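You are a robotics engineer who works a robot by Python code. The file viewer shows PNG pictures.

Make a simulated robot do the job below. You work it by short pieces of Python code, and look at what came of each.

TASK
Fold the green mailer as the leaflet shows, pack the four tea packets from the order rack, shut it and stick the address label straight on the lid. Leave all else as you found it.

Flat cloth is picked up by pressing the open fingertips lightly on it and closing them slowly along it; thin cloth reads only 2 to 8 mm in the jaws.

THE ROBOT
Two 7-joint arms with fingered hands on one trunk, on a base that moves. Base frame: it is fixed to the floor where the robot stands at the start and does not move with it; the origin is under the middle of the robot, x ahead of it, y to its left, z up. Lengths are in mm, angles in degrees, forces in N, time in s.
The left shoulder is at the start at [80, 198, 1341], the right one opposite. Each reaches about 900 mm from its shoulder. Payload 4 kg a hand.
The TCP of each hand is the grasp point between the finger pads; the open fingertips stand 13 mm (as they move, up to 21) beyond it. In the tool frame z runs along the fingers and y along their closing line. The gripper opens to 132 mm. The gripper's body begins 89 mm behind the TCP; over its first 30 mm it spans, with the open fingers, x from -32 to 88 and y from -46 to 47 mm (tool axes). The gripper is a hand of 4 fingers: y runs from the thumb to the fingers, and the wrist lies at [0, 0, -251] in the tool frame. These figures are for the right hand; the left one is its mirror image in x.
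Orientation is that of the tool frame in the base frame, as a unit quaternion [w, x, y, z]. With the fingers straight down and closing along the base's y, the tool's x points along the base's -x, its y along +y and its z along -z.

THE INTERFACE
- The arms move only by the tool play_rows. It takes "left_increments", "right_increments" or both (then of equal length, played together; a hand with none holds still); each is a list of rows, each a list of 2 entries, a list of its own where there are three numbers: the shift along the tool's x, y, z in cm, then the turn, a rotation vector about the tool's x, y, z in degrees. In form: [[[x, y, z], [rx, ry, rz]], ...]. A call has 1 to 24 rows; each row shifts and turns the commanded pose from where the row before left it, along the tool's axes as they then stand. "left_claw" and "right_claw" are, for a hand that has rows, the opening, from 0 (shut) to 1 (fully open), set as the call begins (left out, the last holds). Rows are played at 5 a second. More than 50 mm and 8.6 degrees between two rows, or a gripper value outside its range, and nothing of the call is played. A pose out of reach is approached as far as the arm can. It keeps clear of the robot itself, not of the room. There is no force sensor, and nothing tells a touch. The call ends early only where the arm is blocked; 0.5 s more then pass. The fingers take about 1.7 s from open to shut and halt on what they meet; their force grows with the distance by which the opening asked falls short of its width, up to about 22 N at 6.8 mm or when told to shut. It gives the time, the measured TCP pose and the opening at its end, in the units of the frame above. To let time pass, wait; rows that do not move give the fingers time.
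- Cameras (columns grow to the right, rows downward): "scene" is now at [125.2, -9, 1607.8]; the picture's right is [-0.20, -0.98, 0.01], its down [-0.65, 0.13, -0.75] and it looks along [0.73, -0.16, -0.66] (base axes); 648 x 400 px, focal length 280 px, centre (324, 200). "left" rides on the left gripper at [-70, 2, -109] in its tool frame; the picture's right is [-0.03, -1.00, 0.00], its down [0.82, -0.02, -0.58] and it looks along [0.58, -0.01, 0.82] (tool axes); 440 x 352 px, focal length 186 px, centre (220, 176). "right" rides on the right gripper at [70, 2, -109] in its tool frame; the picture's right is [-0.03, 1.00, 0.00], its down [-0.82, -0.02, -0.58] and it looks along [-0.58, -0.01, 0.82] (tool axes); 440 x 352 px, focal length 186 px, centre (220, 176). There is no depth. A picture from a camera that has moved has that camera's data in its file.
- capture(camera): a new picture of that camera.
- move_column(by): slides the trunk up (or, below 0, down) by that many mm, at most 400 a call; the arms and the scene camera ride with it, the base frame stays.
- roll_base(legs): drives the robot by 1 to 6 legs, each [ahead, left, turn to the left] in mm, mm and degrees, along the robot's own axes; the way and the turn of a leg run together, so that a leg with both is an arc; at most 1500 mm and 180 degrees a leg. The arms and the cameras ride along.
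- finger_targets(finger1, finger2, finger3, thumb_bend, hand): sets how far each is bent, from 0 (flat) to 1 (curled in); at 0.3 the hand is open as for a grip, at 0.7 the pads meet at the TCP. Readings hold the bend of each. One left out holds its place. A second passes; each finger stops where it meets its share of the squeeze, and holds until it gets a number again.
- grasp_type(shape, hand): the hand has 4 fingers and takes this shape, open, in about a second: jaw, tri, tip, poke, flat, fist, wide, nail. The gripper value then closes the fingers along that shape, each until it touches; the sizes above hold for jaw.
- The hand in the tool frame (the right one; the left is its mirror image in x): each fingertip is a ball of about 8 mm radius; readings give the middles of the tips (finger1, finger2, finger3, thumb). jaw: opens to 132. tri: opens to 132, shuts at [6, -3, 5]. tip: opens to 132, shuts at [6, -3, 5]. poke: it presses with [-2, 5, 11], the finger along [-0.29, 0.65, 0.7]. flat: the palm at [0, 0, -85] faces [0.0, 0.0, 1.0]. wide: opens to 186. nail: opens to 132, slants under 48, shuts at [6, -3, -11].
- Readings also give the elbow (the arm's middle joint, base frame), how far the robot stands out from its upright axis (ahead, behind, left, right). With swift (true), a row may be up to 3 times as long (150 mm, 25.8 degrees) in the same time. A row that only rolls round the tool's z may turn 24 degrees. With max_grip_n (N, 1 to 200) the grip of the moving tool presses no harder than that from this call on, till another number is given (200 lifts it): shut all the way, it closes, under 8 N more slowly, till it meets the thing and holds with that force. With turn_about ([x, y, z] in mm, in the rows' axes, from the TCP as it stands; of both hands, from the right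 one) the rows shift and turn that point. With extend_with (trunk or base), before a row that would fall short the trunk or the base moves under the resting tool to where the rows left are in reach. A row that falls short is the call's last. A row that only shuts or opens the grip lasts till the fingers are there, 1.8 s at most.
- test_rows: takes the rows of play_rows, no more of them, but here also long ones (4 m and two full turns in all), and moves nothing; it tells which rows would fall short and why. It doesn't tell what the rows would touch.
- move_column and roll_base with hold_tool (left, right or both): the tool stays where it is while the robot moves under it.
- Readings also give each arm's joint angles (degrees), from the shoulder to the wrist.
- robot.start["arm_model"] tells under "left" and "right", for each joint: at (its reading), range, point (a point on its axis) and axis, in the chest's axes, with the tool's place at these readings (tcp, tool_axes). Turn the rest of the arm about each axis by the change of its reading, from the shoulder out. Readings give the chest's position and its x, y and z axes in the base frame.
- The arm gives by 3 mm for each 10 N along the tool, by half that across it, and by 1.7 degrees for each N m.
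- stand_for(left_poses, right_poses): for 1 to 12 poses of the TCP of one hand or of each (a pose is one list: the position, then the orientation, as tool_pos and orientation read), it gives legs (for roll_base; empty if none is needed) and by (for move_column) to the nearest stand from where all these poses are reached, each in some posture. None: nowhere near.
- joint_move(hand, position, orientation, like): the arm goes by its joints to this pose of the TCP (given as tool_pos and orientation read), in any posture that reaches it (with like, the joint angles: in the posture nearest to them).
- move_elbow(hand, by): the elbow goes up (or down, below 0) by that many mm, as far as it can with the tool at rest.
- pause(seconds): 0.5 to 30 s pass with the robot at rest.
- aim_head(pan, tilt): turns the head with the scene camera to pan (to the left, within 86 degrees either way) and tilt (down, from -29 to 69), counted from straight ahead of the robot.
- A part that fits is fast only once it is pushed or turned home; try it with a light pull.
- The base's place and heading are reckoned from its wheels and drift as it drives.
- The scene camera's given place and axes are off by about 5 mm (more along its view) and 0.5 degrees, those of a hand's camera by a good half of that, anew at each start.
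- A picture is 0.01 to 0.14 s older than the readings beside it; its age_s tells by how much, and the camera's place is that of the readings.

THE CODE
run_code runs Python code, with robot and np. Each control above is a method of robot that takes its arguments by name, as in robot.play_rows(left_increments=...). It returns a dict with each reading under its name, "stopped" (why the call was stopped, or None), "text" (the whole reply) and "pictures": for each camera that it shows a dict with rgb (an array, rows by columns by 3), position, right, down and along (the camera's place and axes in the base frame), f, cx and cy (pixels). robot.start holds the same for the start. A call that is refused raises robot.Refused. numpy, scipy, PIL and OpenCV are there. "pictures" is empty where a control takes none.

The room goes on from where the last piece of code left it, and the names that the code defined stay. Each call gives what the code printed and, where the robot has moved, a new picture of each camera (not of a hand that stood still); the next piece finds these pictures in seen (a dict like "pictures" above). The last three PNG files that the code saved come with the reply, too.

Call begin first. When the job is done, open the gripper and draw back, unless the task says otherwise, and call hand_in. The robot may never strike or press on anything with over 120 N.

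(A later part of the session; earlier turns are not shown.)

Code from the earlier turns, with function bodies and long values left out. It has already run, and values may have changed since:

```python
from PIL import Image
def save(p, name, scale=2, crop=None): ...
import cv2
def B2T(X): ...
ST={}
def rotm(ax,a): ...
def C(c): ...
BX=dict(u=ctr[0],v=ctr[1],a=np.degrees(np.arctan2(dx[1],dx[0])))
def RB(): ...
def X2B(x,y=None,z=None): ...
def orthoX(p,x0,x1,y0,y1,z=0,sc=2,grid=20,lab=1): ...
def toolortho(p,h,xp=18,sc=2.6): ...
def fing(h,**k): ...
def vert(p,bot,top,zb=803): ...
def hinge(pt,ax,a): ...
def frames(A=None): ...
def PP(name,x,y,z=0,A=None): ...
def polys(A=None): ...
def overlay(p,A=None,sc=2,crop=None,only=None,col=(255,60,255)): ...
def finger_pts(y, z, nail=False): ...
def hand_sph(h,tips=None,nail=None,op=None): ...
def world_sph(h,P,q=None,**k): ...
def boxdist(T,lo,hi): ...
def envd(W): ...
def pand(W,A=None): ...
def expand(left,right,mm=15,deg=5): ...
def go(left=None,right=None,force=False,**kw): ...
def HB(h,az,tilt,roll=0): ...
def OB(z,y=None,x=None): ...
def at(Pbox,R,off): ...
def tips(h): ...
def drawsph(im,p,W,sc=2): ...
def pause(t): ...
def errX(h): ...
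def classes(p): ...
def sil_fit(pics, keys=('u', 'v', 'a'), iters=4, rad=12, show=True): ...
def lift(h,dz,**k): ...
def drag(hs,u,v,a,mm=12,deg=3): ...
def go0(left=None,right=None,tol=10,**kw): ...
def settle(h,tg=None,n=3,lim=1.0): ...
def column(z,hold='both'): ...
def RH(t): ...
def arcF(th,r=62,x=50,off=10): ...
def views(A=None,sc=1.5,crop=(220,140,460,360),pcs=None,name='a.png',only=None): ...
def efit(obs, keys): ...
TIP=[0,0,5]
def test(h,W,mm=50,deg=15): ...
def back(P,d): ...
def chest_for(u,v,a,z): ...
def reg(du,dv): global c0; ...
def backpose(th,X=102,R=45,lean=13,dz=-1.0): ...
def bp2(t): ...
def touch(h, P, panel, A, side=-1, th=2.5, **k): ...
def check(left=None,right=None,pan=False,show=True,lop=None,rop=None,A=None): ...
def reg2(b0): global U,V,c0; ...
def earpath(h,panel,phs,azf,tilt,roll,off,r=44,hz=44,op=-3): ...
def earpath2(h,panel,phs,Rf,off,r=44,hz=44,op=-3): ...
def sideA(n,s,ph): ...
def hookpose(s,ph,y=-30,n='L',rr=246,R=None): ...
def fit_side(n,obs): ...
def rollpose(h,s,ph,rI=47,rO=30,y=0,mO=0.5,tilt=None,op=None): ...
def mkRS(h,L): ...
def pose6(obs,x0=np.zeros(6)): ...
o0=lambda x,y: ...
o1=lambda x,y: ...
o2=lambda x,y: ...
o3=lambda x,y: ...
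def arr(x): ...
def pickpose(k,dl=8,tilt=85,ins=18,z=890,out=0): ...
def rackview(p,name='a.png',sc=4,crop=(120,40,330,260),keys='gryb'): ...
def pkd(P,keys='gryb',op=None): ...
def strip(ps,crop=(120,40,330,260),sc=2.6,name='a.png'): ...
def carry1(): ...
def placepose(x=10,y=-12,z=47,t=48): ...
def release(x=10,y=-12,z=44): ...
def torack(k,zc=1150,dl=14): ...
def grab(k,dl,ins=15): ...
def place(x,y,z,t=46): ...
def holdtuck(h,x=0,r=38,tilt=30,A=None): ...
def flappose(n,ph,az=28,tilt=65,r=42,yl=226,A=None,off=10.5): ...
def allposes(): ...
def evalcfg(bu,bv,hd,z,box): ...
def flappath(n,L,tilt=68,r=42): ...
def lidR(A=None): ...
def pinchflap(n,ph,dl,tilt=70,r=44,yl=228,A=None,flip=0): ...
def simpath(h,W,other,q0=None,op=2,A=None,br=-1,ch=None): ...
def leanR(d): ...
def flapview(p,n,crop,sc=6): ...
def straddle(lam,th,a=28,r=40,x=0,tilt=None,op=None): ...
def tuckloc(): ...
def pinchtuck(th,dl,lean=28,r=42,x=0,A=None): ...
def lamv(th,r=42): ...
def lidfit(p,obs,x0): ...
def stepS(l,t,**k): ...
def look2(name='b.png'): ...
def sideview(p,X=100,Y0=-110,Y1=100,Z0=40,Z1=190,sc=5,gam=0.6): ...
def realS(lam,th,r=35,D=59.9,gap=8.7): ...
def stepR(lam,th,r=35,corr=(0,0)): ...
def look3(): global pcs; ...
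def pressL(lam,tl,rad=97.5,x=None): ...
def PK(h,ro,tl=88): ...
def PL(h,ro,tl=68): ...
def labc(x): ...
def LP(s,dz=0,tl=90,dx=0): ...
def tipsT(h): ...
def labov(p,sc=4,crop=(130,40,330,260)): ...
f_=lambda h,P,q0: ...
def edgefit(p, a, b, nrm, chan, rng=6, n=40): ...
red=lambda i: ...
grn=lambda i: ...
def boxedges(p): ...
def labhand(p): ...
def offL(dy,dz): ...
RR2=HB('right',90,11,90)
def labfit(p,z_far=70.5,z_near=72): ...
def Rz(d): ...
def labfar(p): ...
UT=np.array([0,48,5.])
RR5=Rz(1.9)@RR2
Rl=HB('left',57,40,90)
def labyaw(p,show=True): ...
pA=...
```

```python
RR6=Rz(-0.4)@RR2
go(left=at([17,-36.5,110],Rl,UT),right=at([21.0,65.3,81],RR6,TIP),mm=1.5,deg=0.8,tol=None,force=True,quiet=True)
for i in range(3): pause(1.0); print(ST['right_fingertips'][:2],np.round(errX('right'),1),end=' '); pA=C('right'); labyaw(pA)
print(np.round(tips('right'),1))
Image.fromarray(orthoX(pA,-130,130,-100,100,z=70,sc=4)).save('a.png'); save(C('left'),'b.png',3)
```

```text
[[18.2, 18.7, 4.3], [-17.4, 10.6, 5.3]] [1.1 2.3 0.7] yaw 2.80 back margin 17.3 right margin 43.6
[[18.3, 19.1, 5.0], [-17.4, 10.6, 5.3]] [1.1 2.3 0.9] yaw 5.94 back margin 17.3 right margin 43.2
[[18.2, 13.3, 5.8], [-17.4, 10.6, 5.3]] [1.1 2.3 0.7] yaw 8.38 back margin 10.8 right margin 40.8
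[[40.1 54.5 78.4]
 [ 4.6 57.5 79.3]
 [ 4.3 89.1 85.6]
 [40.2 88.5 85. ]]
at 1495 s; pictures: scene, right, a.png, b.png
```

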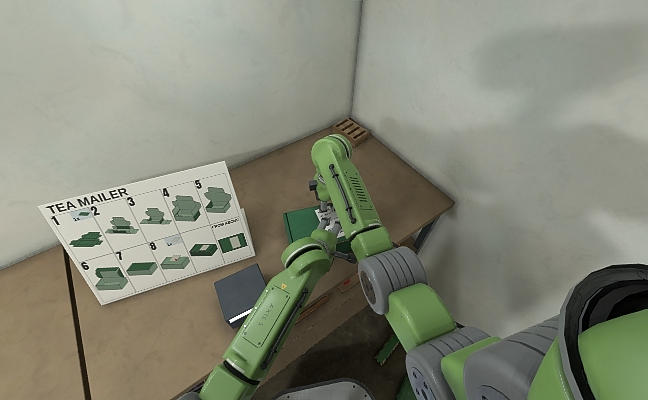

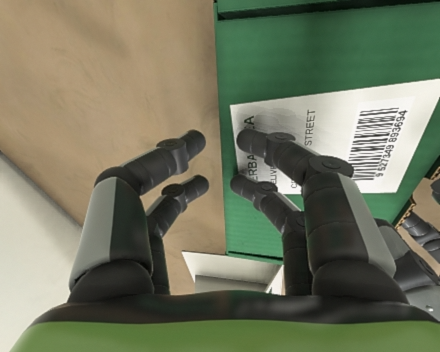

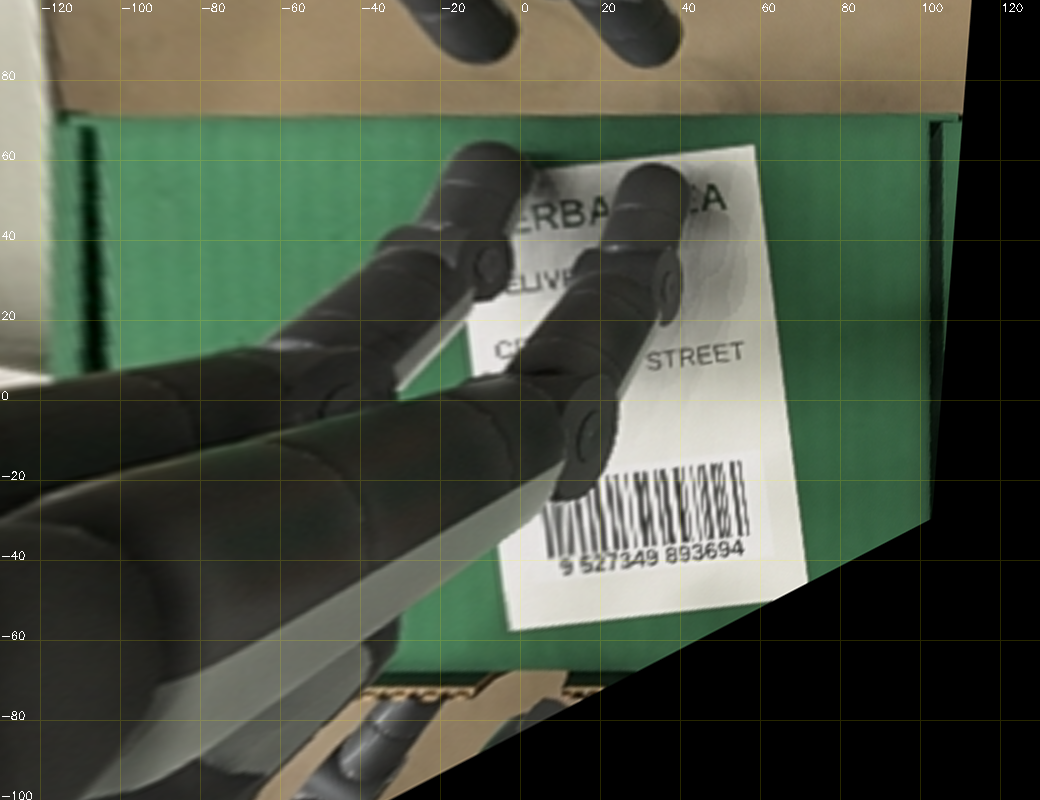

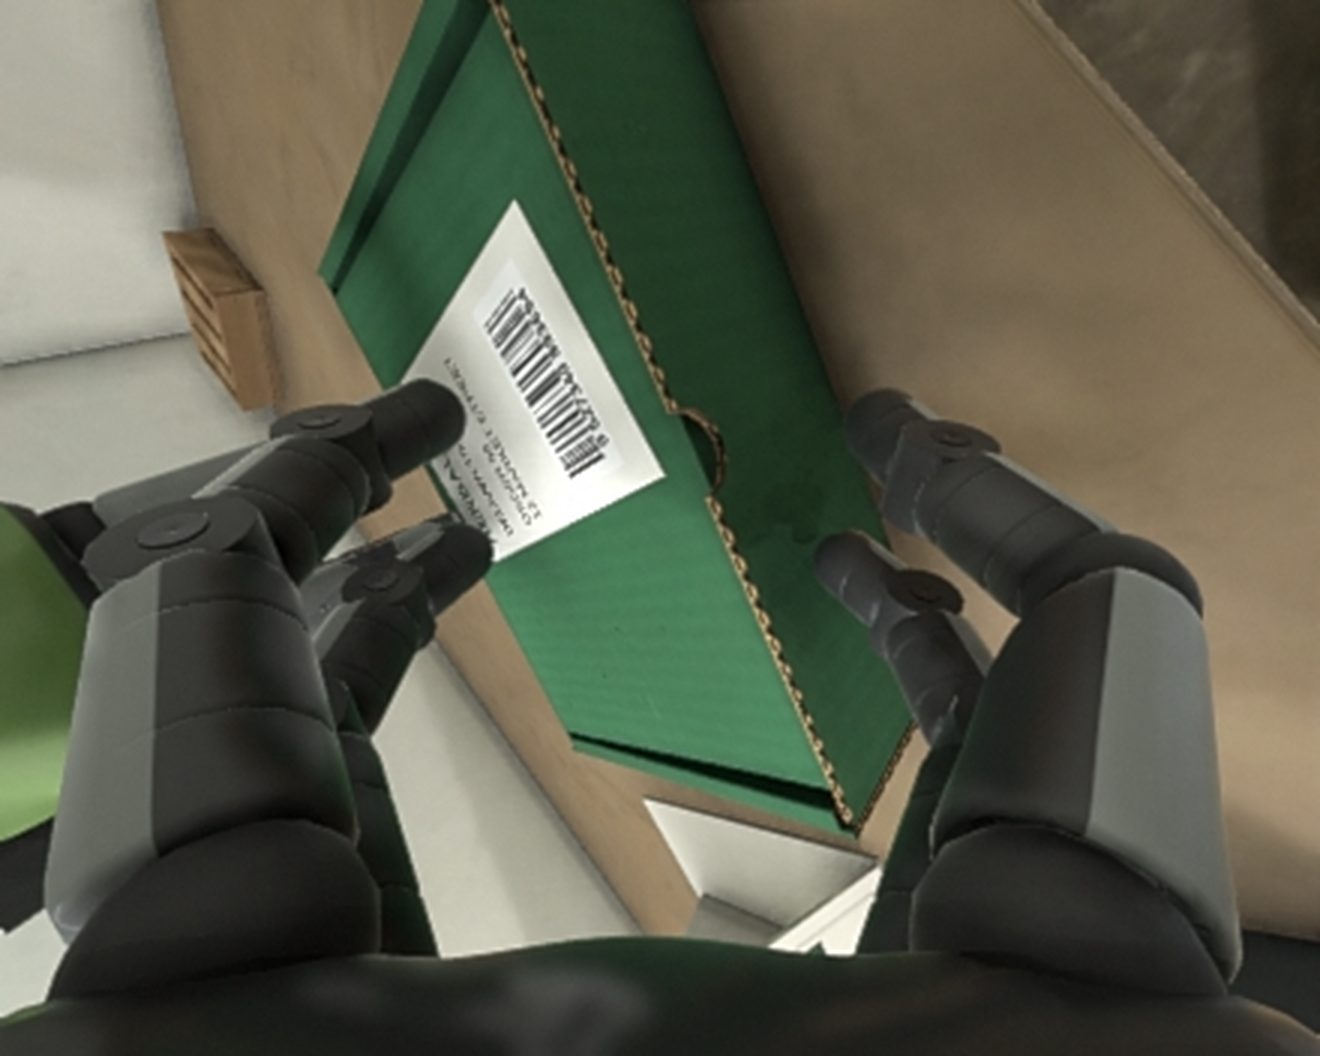

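```python
go(right=at([21.0,66,100],RR6,TIP),mm=3,deg=2,tol=None,force=True,quiet=True)
W=[at([-15,-85,140],HB('left',57,52,90),UT),at([-40,-135,110],HB('left',65,72,90),TIP)]
check(left=W,lop=80); go(left=W,mm=12,deg=4,tol=None,quiet=True)
go(right=[at([30,50,140],RR2,TIP),at([55,5,170],RR2,TIP)],rc=1.0,mm=15,deg=4,tol=None,quiet=True); pause(0.8)
pA=C('right'); Image.fromarray(orthoX(pA,-130,130,-100,100,z=69.5,sc=4)).save('a.png'); save(C('left'),'b.png',3)
```

```text
check {} ik {'left': 0.1} {'left': [-56, -45, 43, 90, -52, -45, 81]}
at 1503 s; pictures: scene, right, left, a.png, b.png
```

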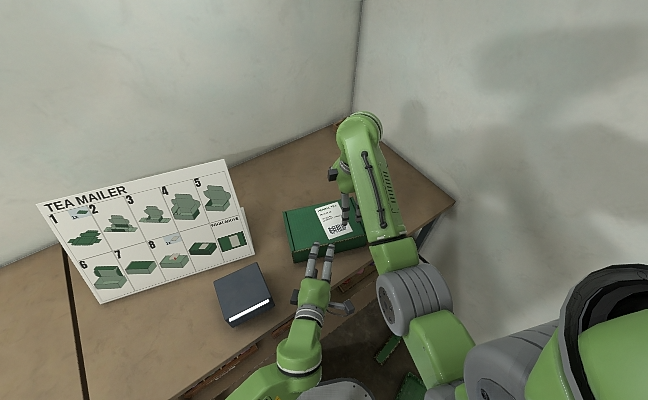

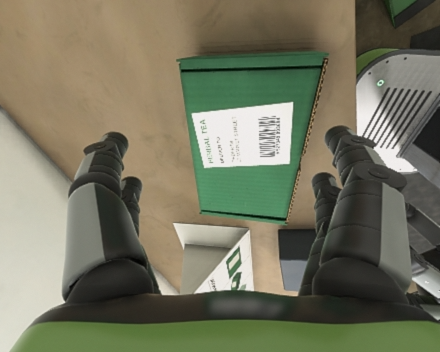

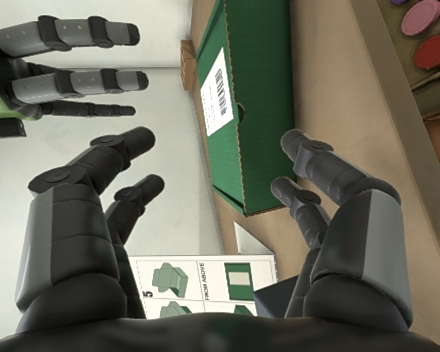

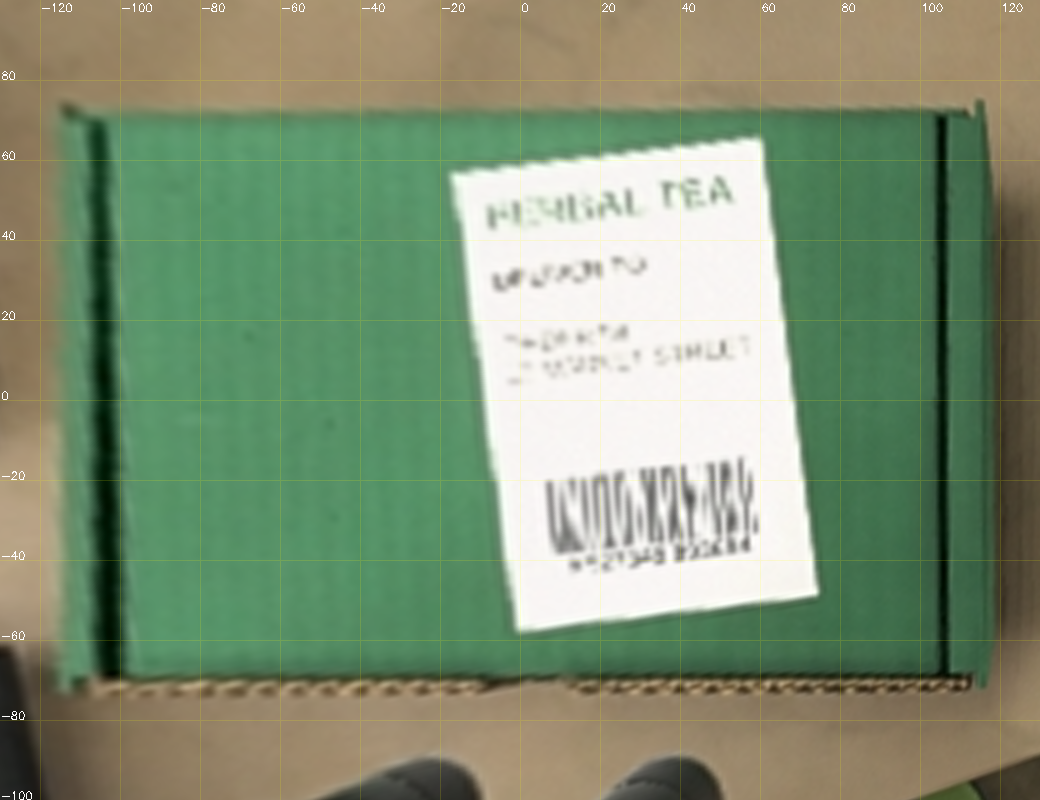

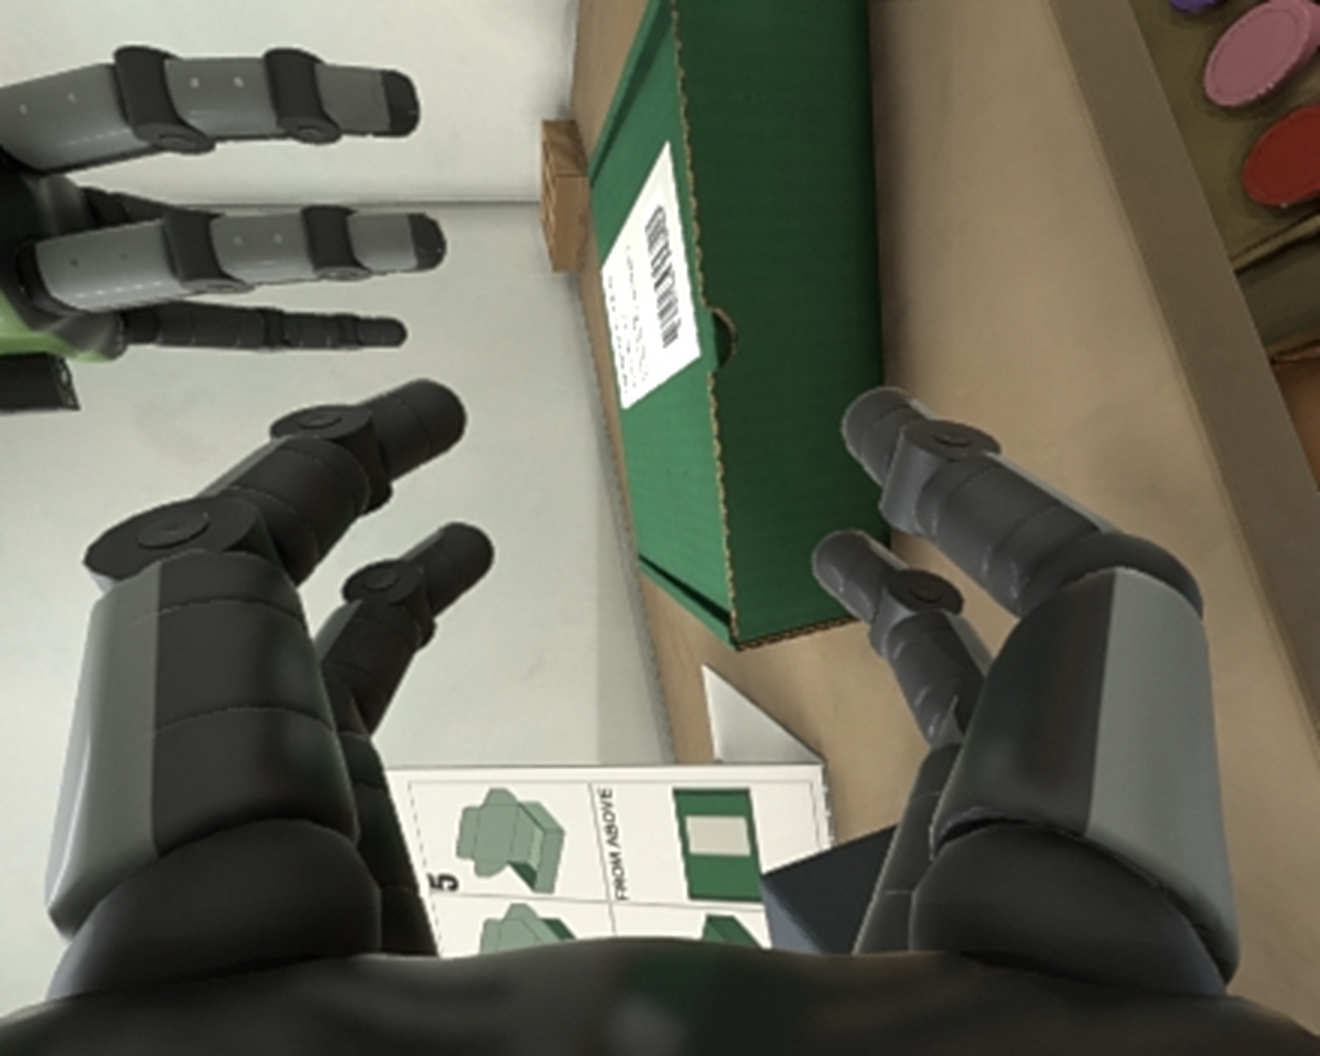

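```python
def labrect(p,z=69.3):
    im=orthoX(p,-60,100,-67,70,z=z,sc=4,grid=0); m=(im[...,0]>150)&(im[...,2]>140)
    m=cv2.morphologyEx(m.astype(np.uint8),cv2.MORPH_CLOSE,np.ones((31,31),np.uint8))
    c=max(cv2.findContours(m,cv2.RETR_EXTERNAL,cv2.CHAIN_APPROX_NONE)[0],key=cv2.contourArea); (x,y),(w,h),a=cv2.minAreaRect(c)
    a=-a; a=(a+45)%90-45; x=x/4-60; y=70-y/4
    ca,sa=np.cos(np.radians(a)),np.sin(np.radians(a)); f=lambda i,j:[x+i*ca-j*sa,y+i*sa+j*ca,z+ (y+i*sa+j*ca)*0.024]
    r=edgefit(p,f(38.5,-48),f(38.5,48),[ca,sa,0],red,3.5); l=edgefit(p,f(-38.5,-48),f(-38.5,48),[ca,sa,0],red,3.5); t=edgefit(p,f(-32,57),f(32,57),[-sa,ca,0],red,3.5); n=edgefit(p,f(-32,-57),f(32,-57),[-sa,ca,0],red,3.5)
    ys=[a-np.degrees((r[1]-r[0])/96),a-np.degrees((l[1]-l[0])/96),a+np.degrees((t[1]-t[0])/64),a+np.degrees((n[1]-n[0])/64)]
    print('centre %.1f %.1f size %.0f x %.0f'%(x,y,min(w,h)/4,max(w,h)/4),'yaw by edges',np.round(ys,2))
labrect(pA); boxedges(pA)
RF=RB()@rotm([1,0,0],np.radians(1.4))@RB().T@HB('right',180,15,180); PF=np.array([-18,0,5.])
WL=[at([-60,-70,130],Rl,UT),at([-62,-38,95],Rl,UT)]
WR=[at([87,7,130],RF,PF),at([87,7,90],RF,PF)]
check(left=WL,lop=80); test('left',WL); check(right=WR+[at([87,7,75],RF,PF),at([60,3,75],RF,PF)],rop=78); test('right',WR+[at([87,7,75],RF,PF),at([60,3,75],RF,PF)])
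```

```text
centre 28.4 4.1 size 79 x 117 yaw by edges [6.78 6.94 6.56 6.75]
back [-1.12 -0.24 40.  ] ang 0.27 | left [ 0.82  0.74 40.  ] ang 0.04 | right gap [ 1.53  1.52 40.  ] ang 0.01
check {'l.table': 28} ik {'left': 0.2} {'left': [-27, -42, 68, 71, 19, -67, 17]}
every row is in reach
check {} ik {'right': 0.3} {'right': [5, 9, 52, 38, 59, -125, -143]}
every row is in reach
at 1503 s; pictures: scene
```

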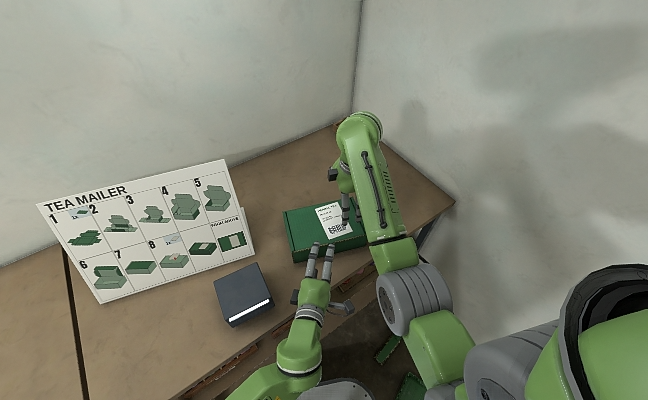

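```python
go(left=WL,mm=12,deg=4,tol=None,quiet=True); settle('left')
go(right=WR,rc=78/132,mm=12,deg=4,tol=None,quiet=True); settle('right')
for z in (80,76,73,71):
    go(left=at([-62,-38,z],Rl,UT),mm=2.5,deg=3,tol=None,force=True,quiet=True); e=errX('left'); print('L',z,np.round(e,1),np.round(tips('left')[:2,2],1))
    if e[2]>3.2: break
go(right=at([87,7,81],RF,PF),mm=2.5,deg=3,tol=None,force=True,quiet=True); settle('right',lim=0.8); print(np.round(tips('right'),1))
pA=C('right'); save(pA,'a.png',3); save(C('left'),'b.png',3)
```

```text
L 80 [ 0.2  1.3 -0.5] [78.6 78.7]
L 76 [ 0.8 -0.3  0. ] [75.1 75.2]
L 73 [-0.1  0.5  0.1] [72.3 72.3]
L 71 [ 0.3 -0.6  0.6] [70.8 71.8]
[[122.1 -41.7  75.3]
 [ 86.6 -40.2  82.2]
 [ 87.2  54.1  84.7]
 [122.7  53.7  75.8]]
at 1517 s; pictures: scene, right, left, a.png, b.png
```

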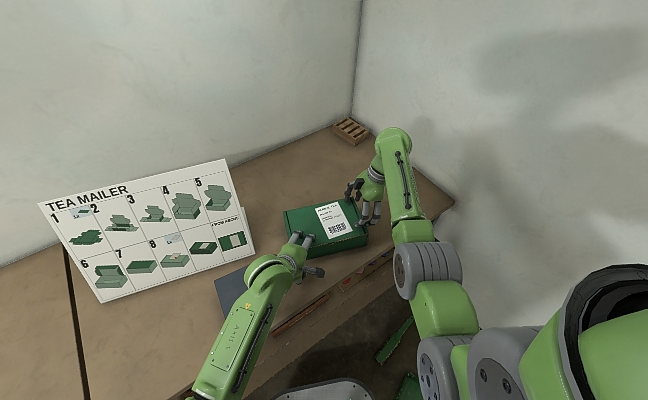

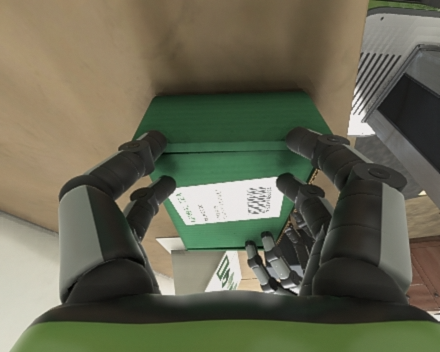

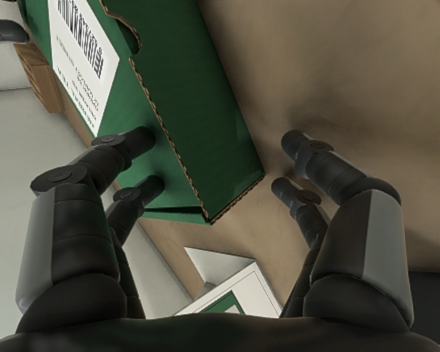

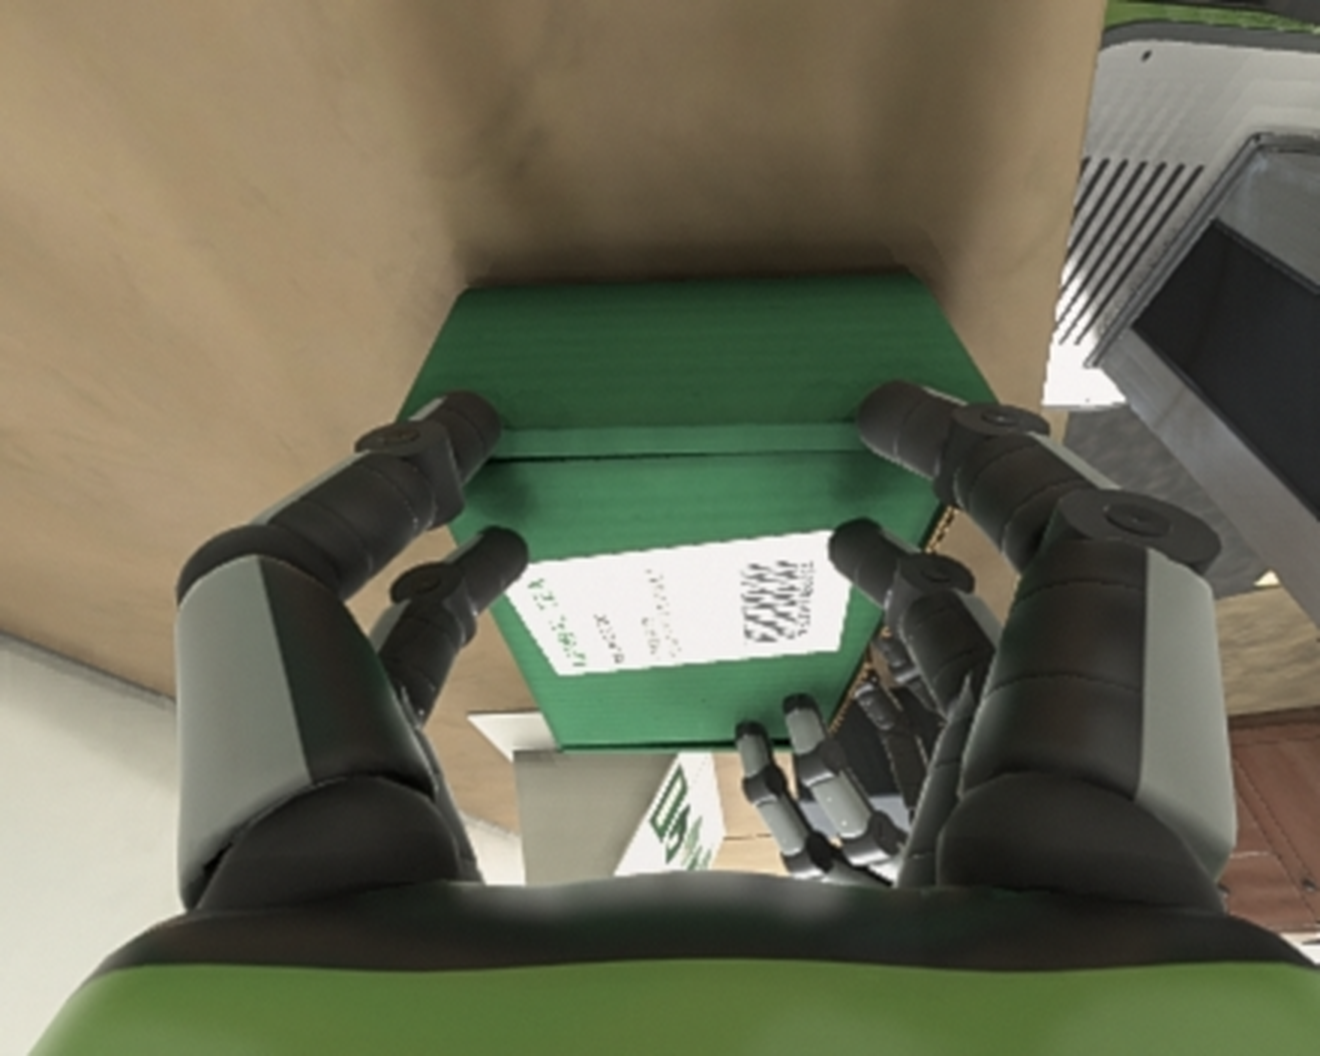

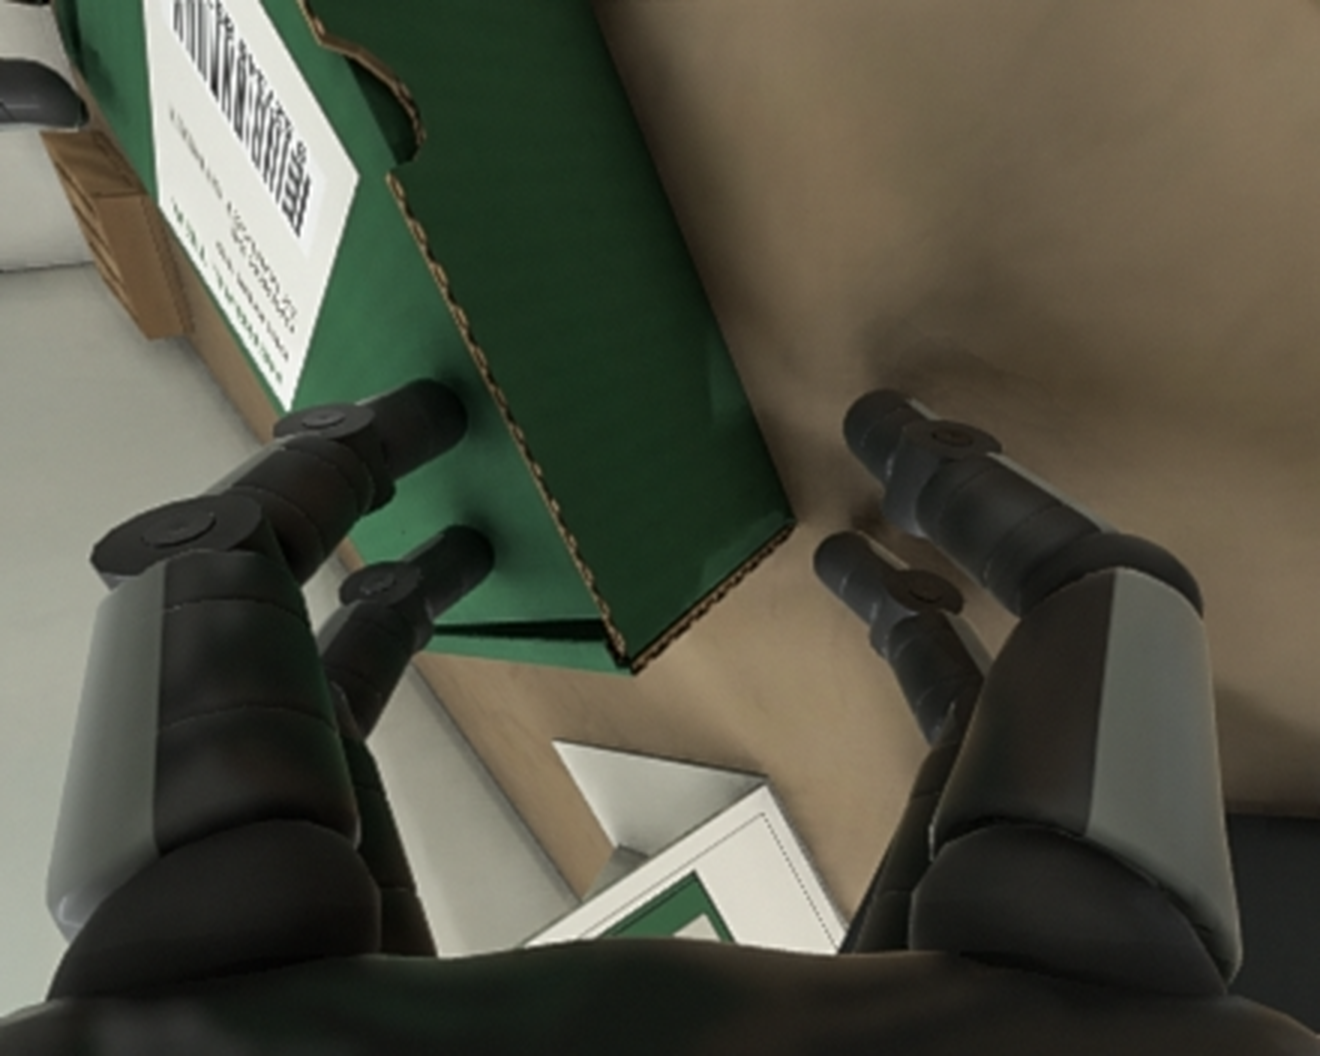

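```python
go(right=at([87,7,92],RF,PF),mm=4,deg=3,tol=None,force=True,quiet=True)
PF=np.array([18,0,5.])
go(right=at([88,7,86],RF,PF),mm=8,deg=3,tol=None,force=True,quiet=True)
Rl2=HB('left',57,37,90)
for z in (70,68,66.5):
    go(left=at([-62,-38,z],Rl2,UT),mm=2,deg=2,tol=None,force=True,quiet=True); e=errX('left'); print('L',z,np.round(e,1),np.round(tips('left')[:,2],1))
    if e[2]>3.2: break
go(right=at([88,7,81],RF,PF),mm=2.5,deg=3,tol=None,force=True,quiet=True); settle('right',lim=0.8); print(np.round(tips('right'),1))
for z in (78,76.5,75,73.5):
    go(right=at([88,7,z],RF,PF),mm=1.5,deg=2,tol=None,force=True,quiet=True); e=errX('right'); print('R',z,np.round(e,1),np.round(tips('right')[[0,3]],1).tolist())
    if e[2]>1.8: break
pA=C('right'); save(pA,'a.png',3); save(C('left'),'b.png',3)
```

```text
L 70 [-0.8 -0.3  1.2] [71.9 71.1 13.2 13.9]
L 68 [ 0.3 -0.4  3.8] [72.6 72.5 13.7 14.4]
[[ 87.3 -39.6  78.7]
 [ 53.3 -39.8  87.9]
 [ 54.2  54.4  91.1]
 [ 89.6  54.   81.8]]
R 78 [-0.5 -0.  -0.3] [[87.1, -40.2, 77.2], [88.8, 53.7, 78.6]]
R 76.5 [-1.1  1.7  0.9] [[86.8, -40.5, 76.3], [88.3, 55.5, 78.3]]
R 75 [-1.1  0.3  1.9] [[86.8, -41.9, 76.0], [88.2, 54.0, 77.6]]
at 1527 s; pictures: scene, right, a.png, b.png
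```

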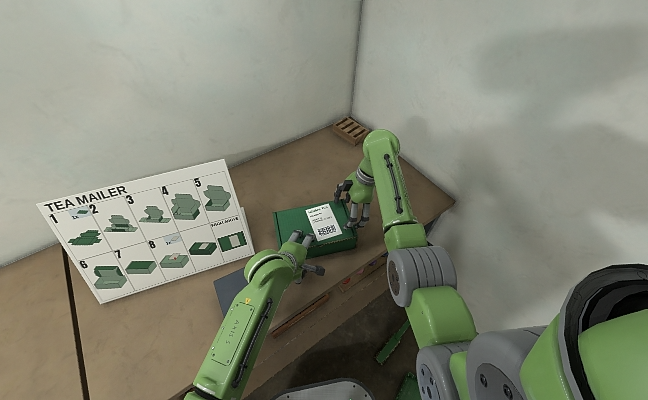

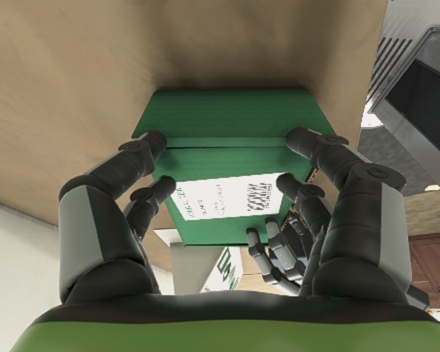

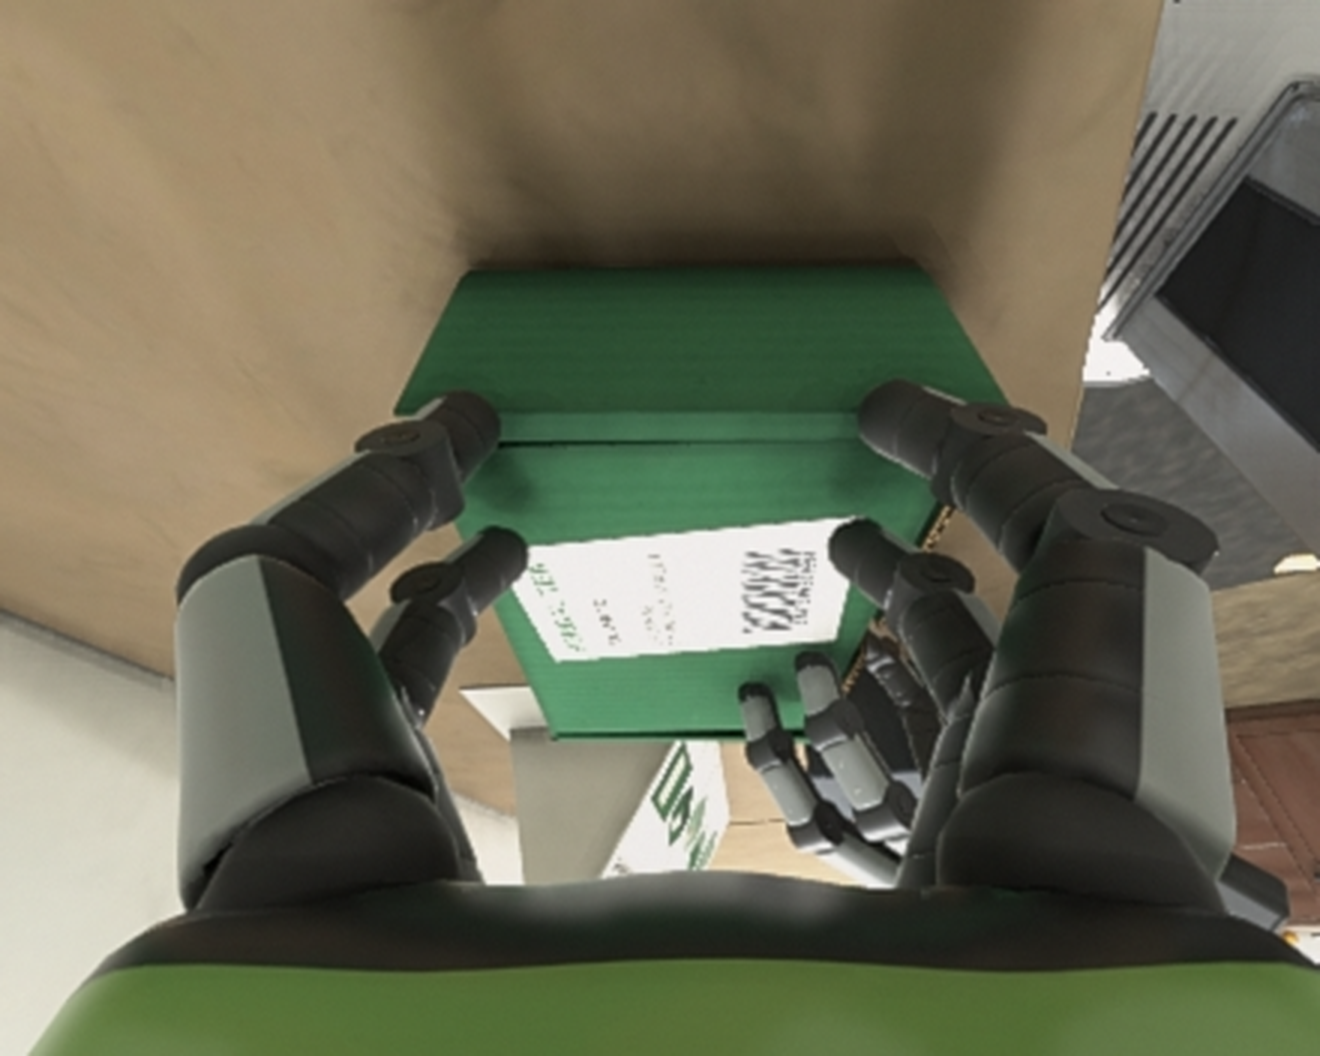

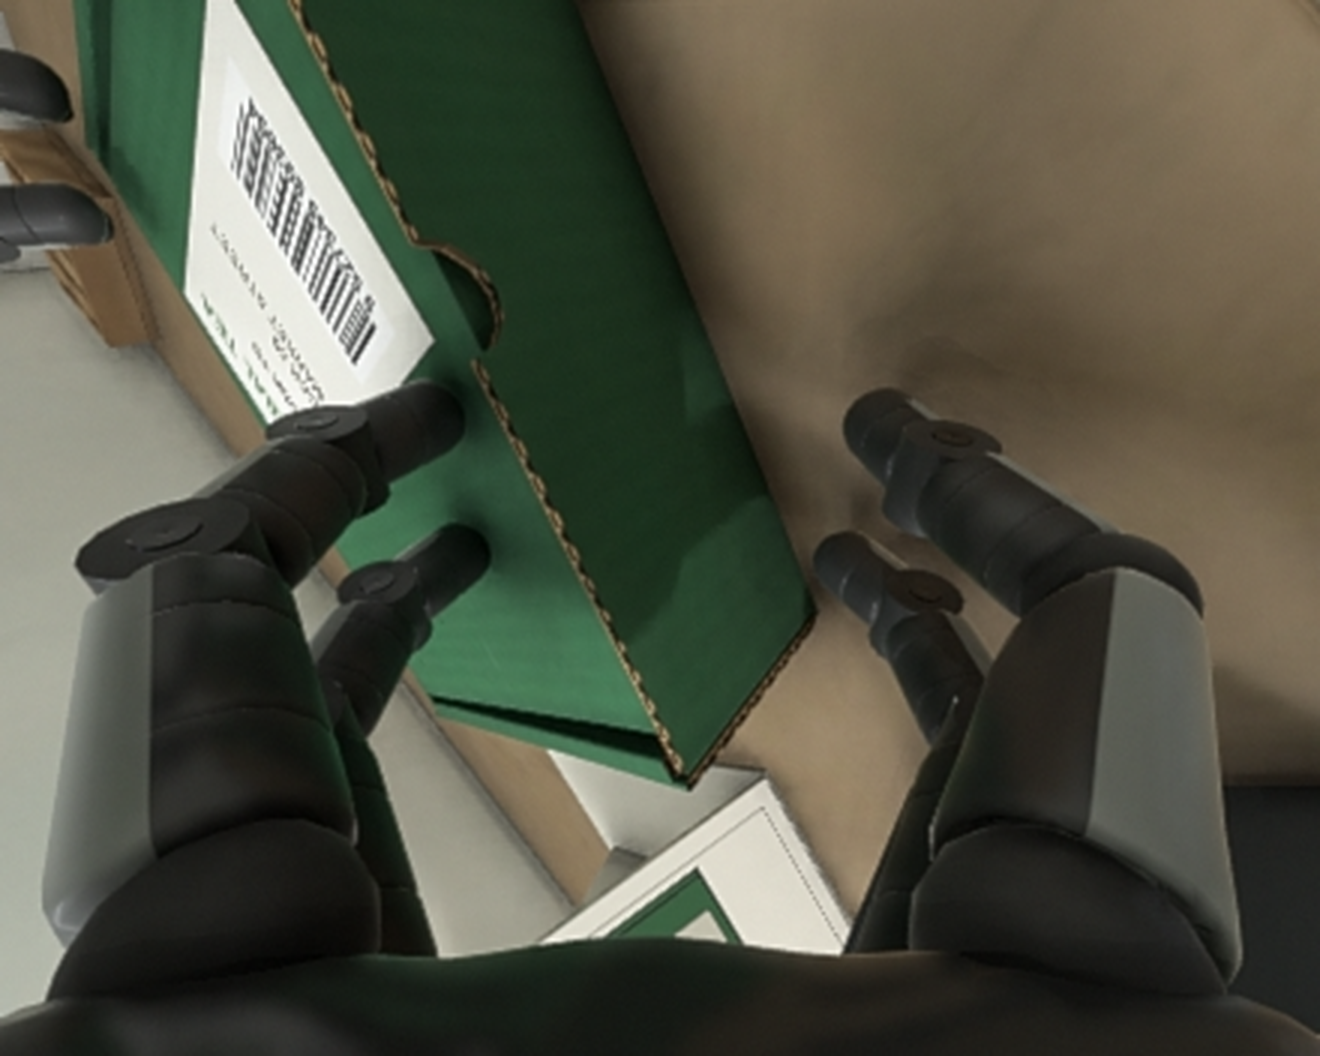

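```python
p_before=C('left')
go(right=at([88,7,84],RF,PF),mm=2,deg=2,tol=None,force=True,quiet=True); print(np.round(errX('right'),1),np.round(tips('right'),1)); pa1=C('right'); pb1=C('left')
go(right=at([88,7,105],RF,PF),mm=4,deg=2,tol=None,force=True,quiet=True); print(np.round(errX('right'),1)); pa2=C('right'); pb2=C('left')
Image.fromarray(np.vstack([np.hstack([cv2.resize(p['rgb'],None,fx=2,fy=2,interpolation=cv2.INTER_CUBIC) for p in r]) for r in ((pa1,pb1),(pa2,pb2))])).save('a.png')
Image.fromarray(orthoX(pa2,-170,130,-100,100,z=70,sc=3.5)).save('b.png')
```

```text
[ 0.8  0.4 -1. ] [[ 89.  -39.3  81.6]
 [ 53.7 -39.6  90. ]
 [ 54.8  54.6  93.2]
 [ 90.2  54.2  83.9]]
[-0.5  1.5  0.3]
at 1530 s; pictures: scene, right, a.png, b.png
```

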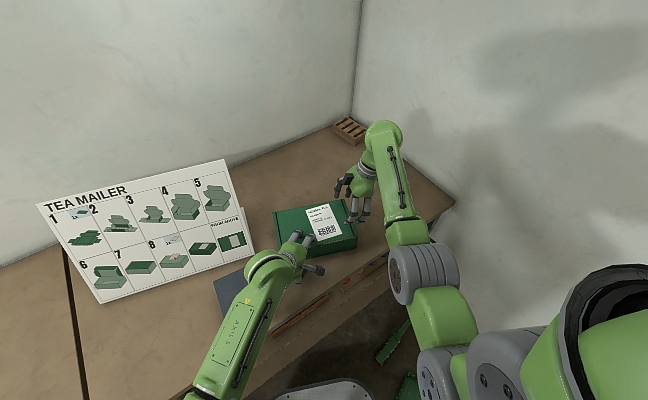

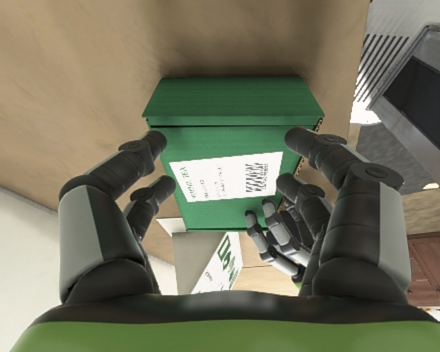

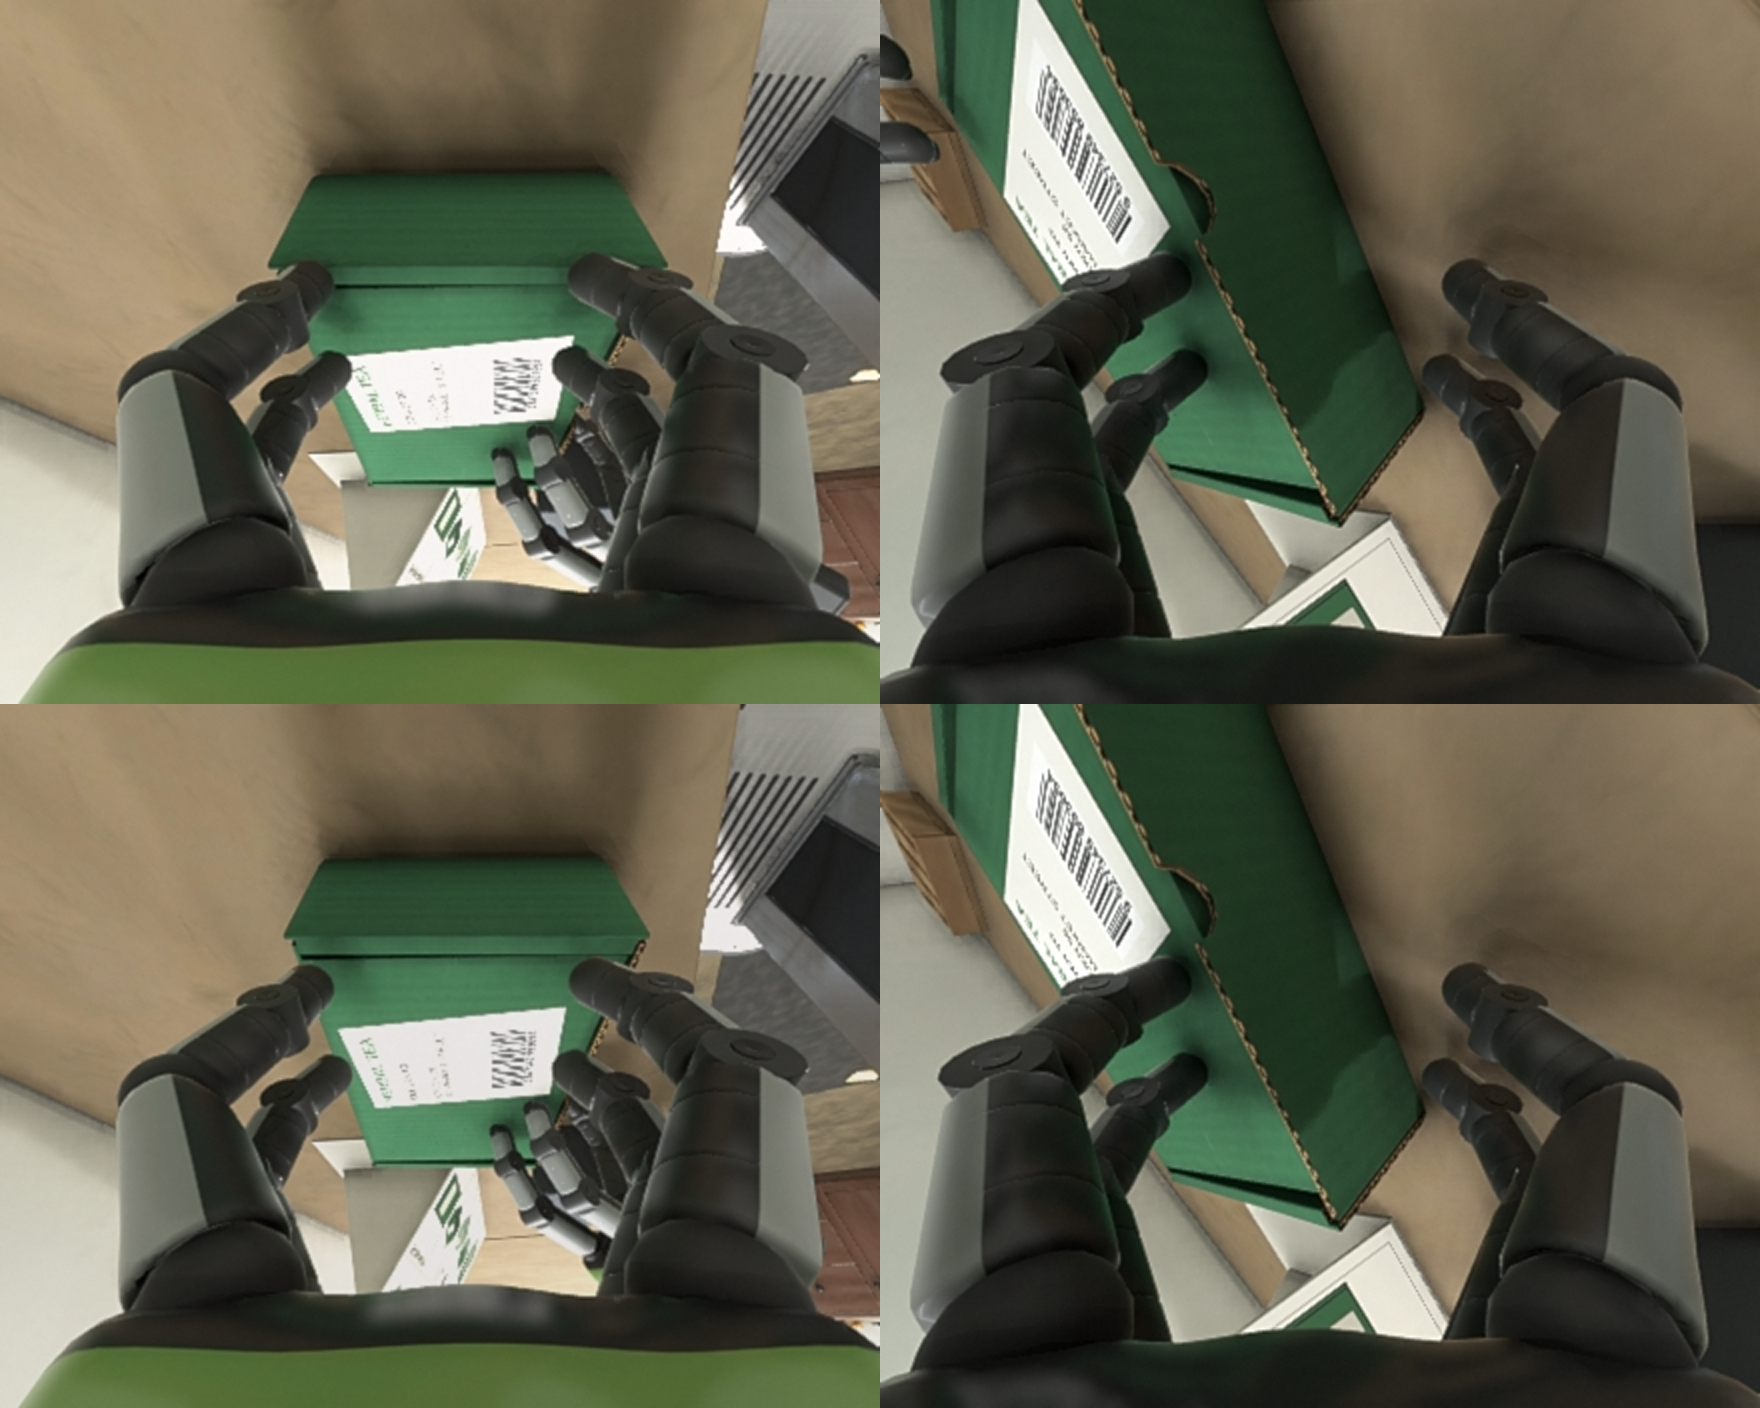

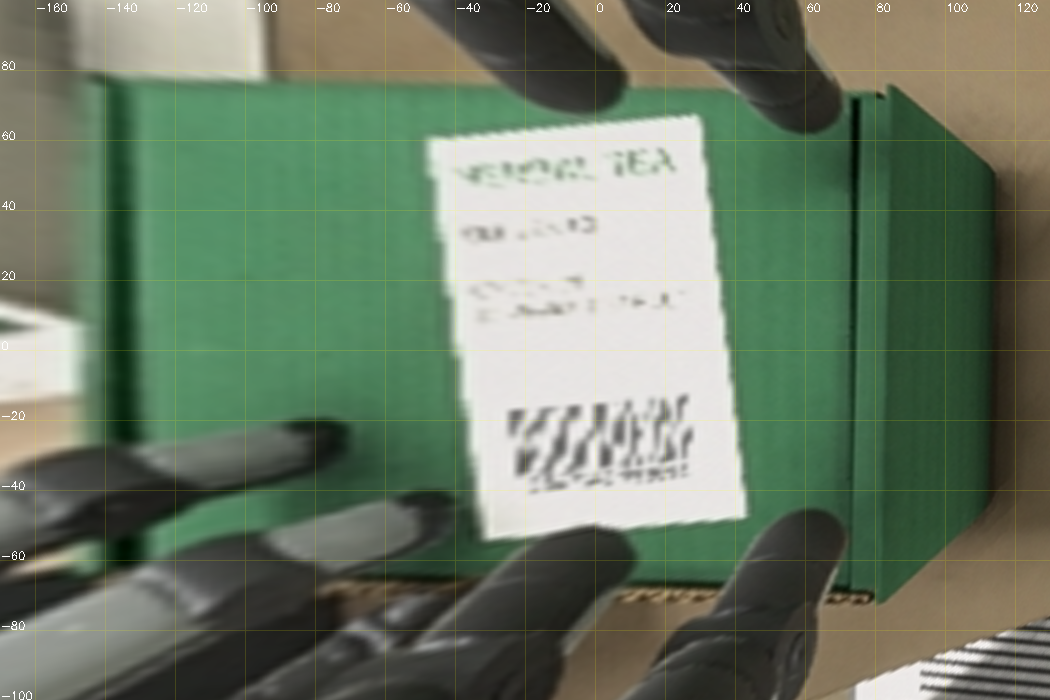

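```python
go(left=at([-62,-38,92],Rl2,UT),mm=3,deg=2,tol=None,force=True,quiet=True); settle('left')
c=B2T(X2B([-31.8,2.9,0])); BX.update(u=c[0],v=c[1],a=BX['a']-1.15); pA=C('right'); boxedges(pA)
Rl2=HB('left',62,37,90); RF=RB()@rotm([1,0,0],np.radians(1.4))@RB().T@HB('right',180,15,180)
WL=[at([-62,-38,92],Rl2,UT)]; check(left=WL+[at([-62,-38,68],Rl2,UT)],lop=80); test('left',WL+[at([-62,-38,68],Rl2,UT)])
go(left=WL,right=at([88,7,100],RF,PF),mm=8,deg=3,tol=None,quiet=True); settle('left'); settle('right')
pA=C('right'); boxedges(pA); Image.fromarray(orthoX(pA,-130,130,-100,100,z=70,sc=4)).save('b.png')
for z in (80,75,72,70,68,66.5):
    go(left=at([-62,-38,z],Rl2,UT),mm=2.5,deg=2,tol=None,force=True,quiet=True); e=errX('left'); print('L',z,np.round(e,1),np.round(tips('left')[:,2],1))
    if e[2]>3.6: break
```

```text
back [-1.31  0.7  37.  ] ang 0.61 | left [ 0.86  2.56 36.  ] ang -0.85 | right gap [-0.35  1.66 40.  ] ang -1.00
check {'l.table': 5, 'l.disp': 22} ik {'left': 0.1} {'left': [-24, -41, 66, 71, 19, -68, 18]}
every row is in reach
back [-1.19 -0.15 33.  ] ang 0.31 | left [ 1.18  1.49 37.  ] ang -0.15 | right gap [ 0.32  1.48 40.  ] ang -0.58
L 80 [-0.3  0.6  1.1] [80.7 80.5 23.4 23.9]
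L 75 [-1.5 -0.1  1.2] [75.8 75.6 18.5 19. ]
L 72 [ 0.9 -0.8  0.2] [71.8 71.4 14.5 15. ]
L 70 [-0.  -0.   2.4] [72.2 73.  14.5 15. ]
L 68 [ 0.4 -1.4  2.3] [71.1 71.1 12.3 12.8]
L 66.5 [ 0.4 -1.2  3.6] [70.9 71.  12.1 12.5]
at 1542 s; pictures: scene, right, left, b.png
```

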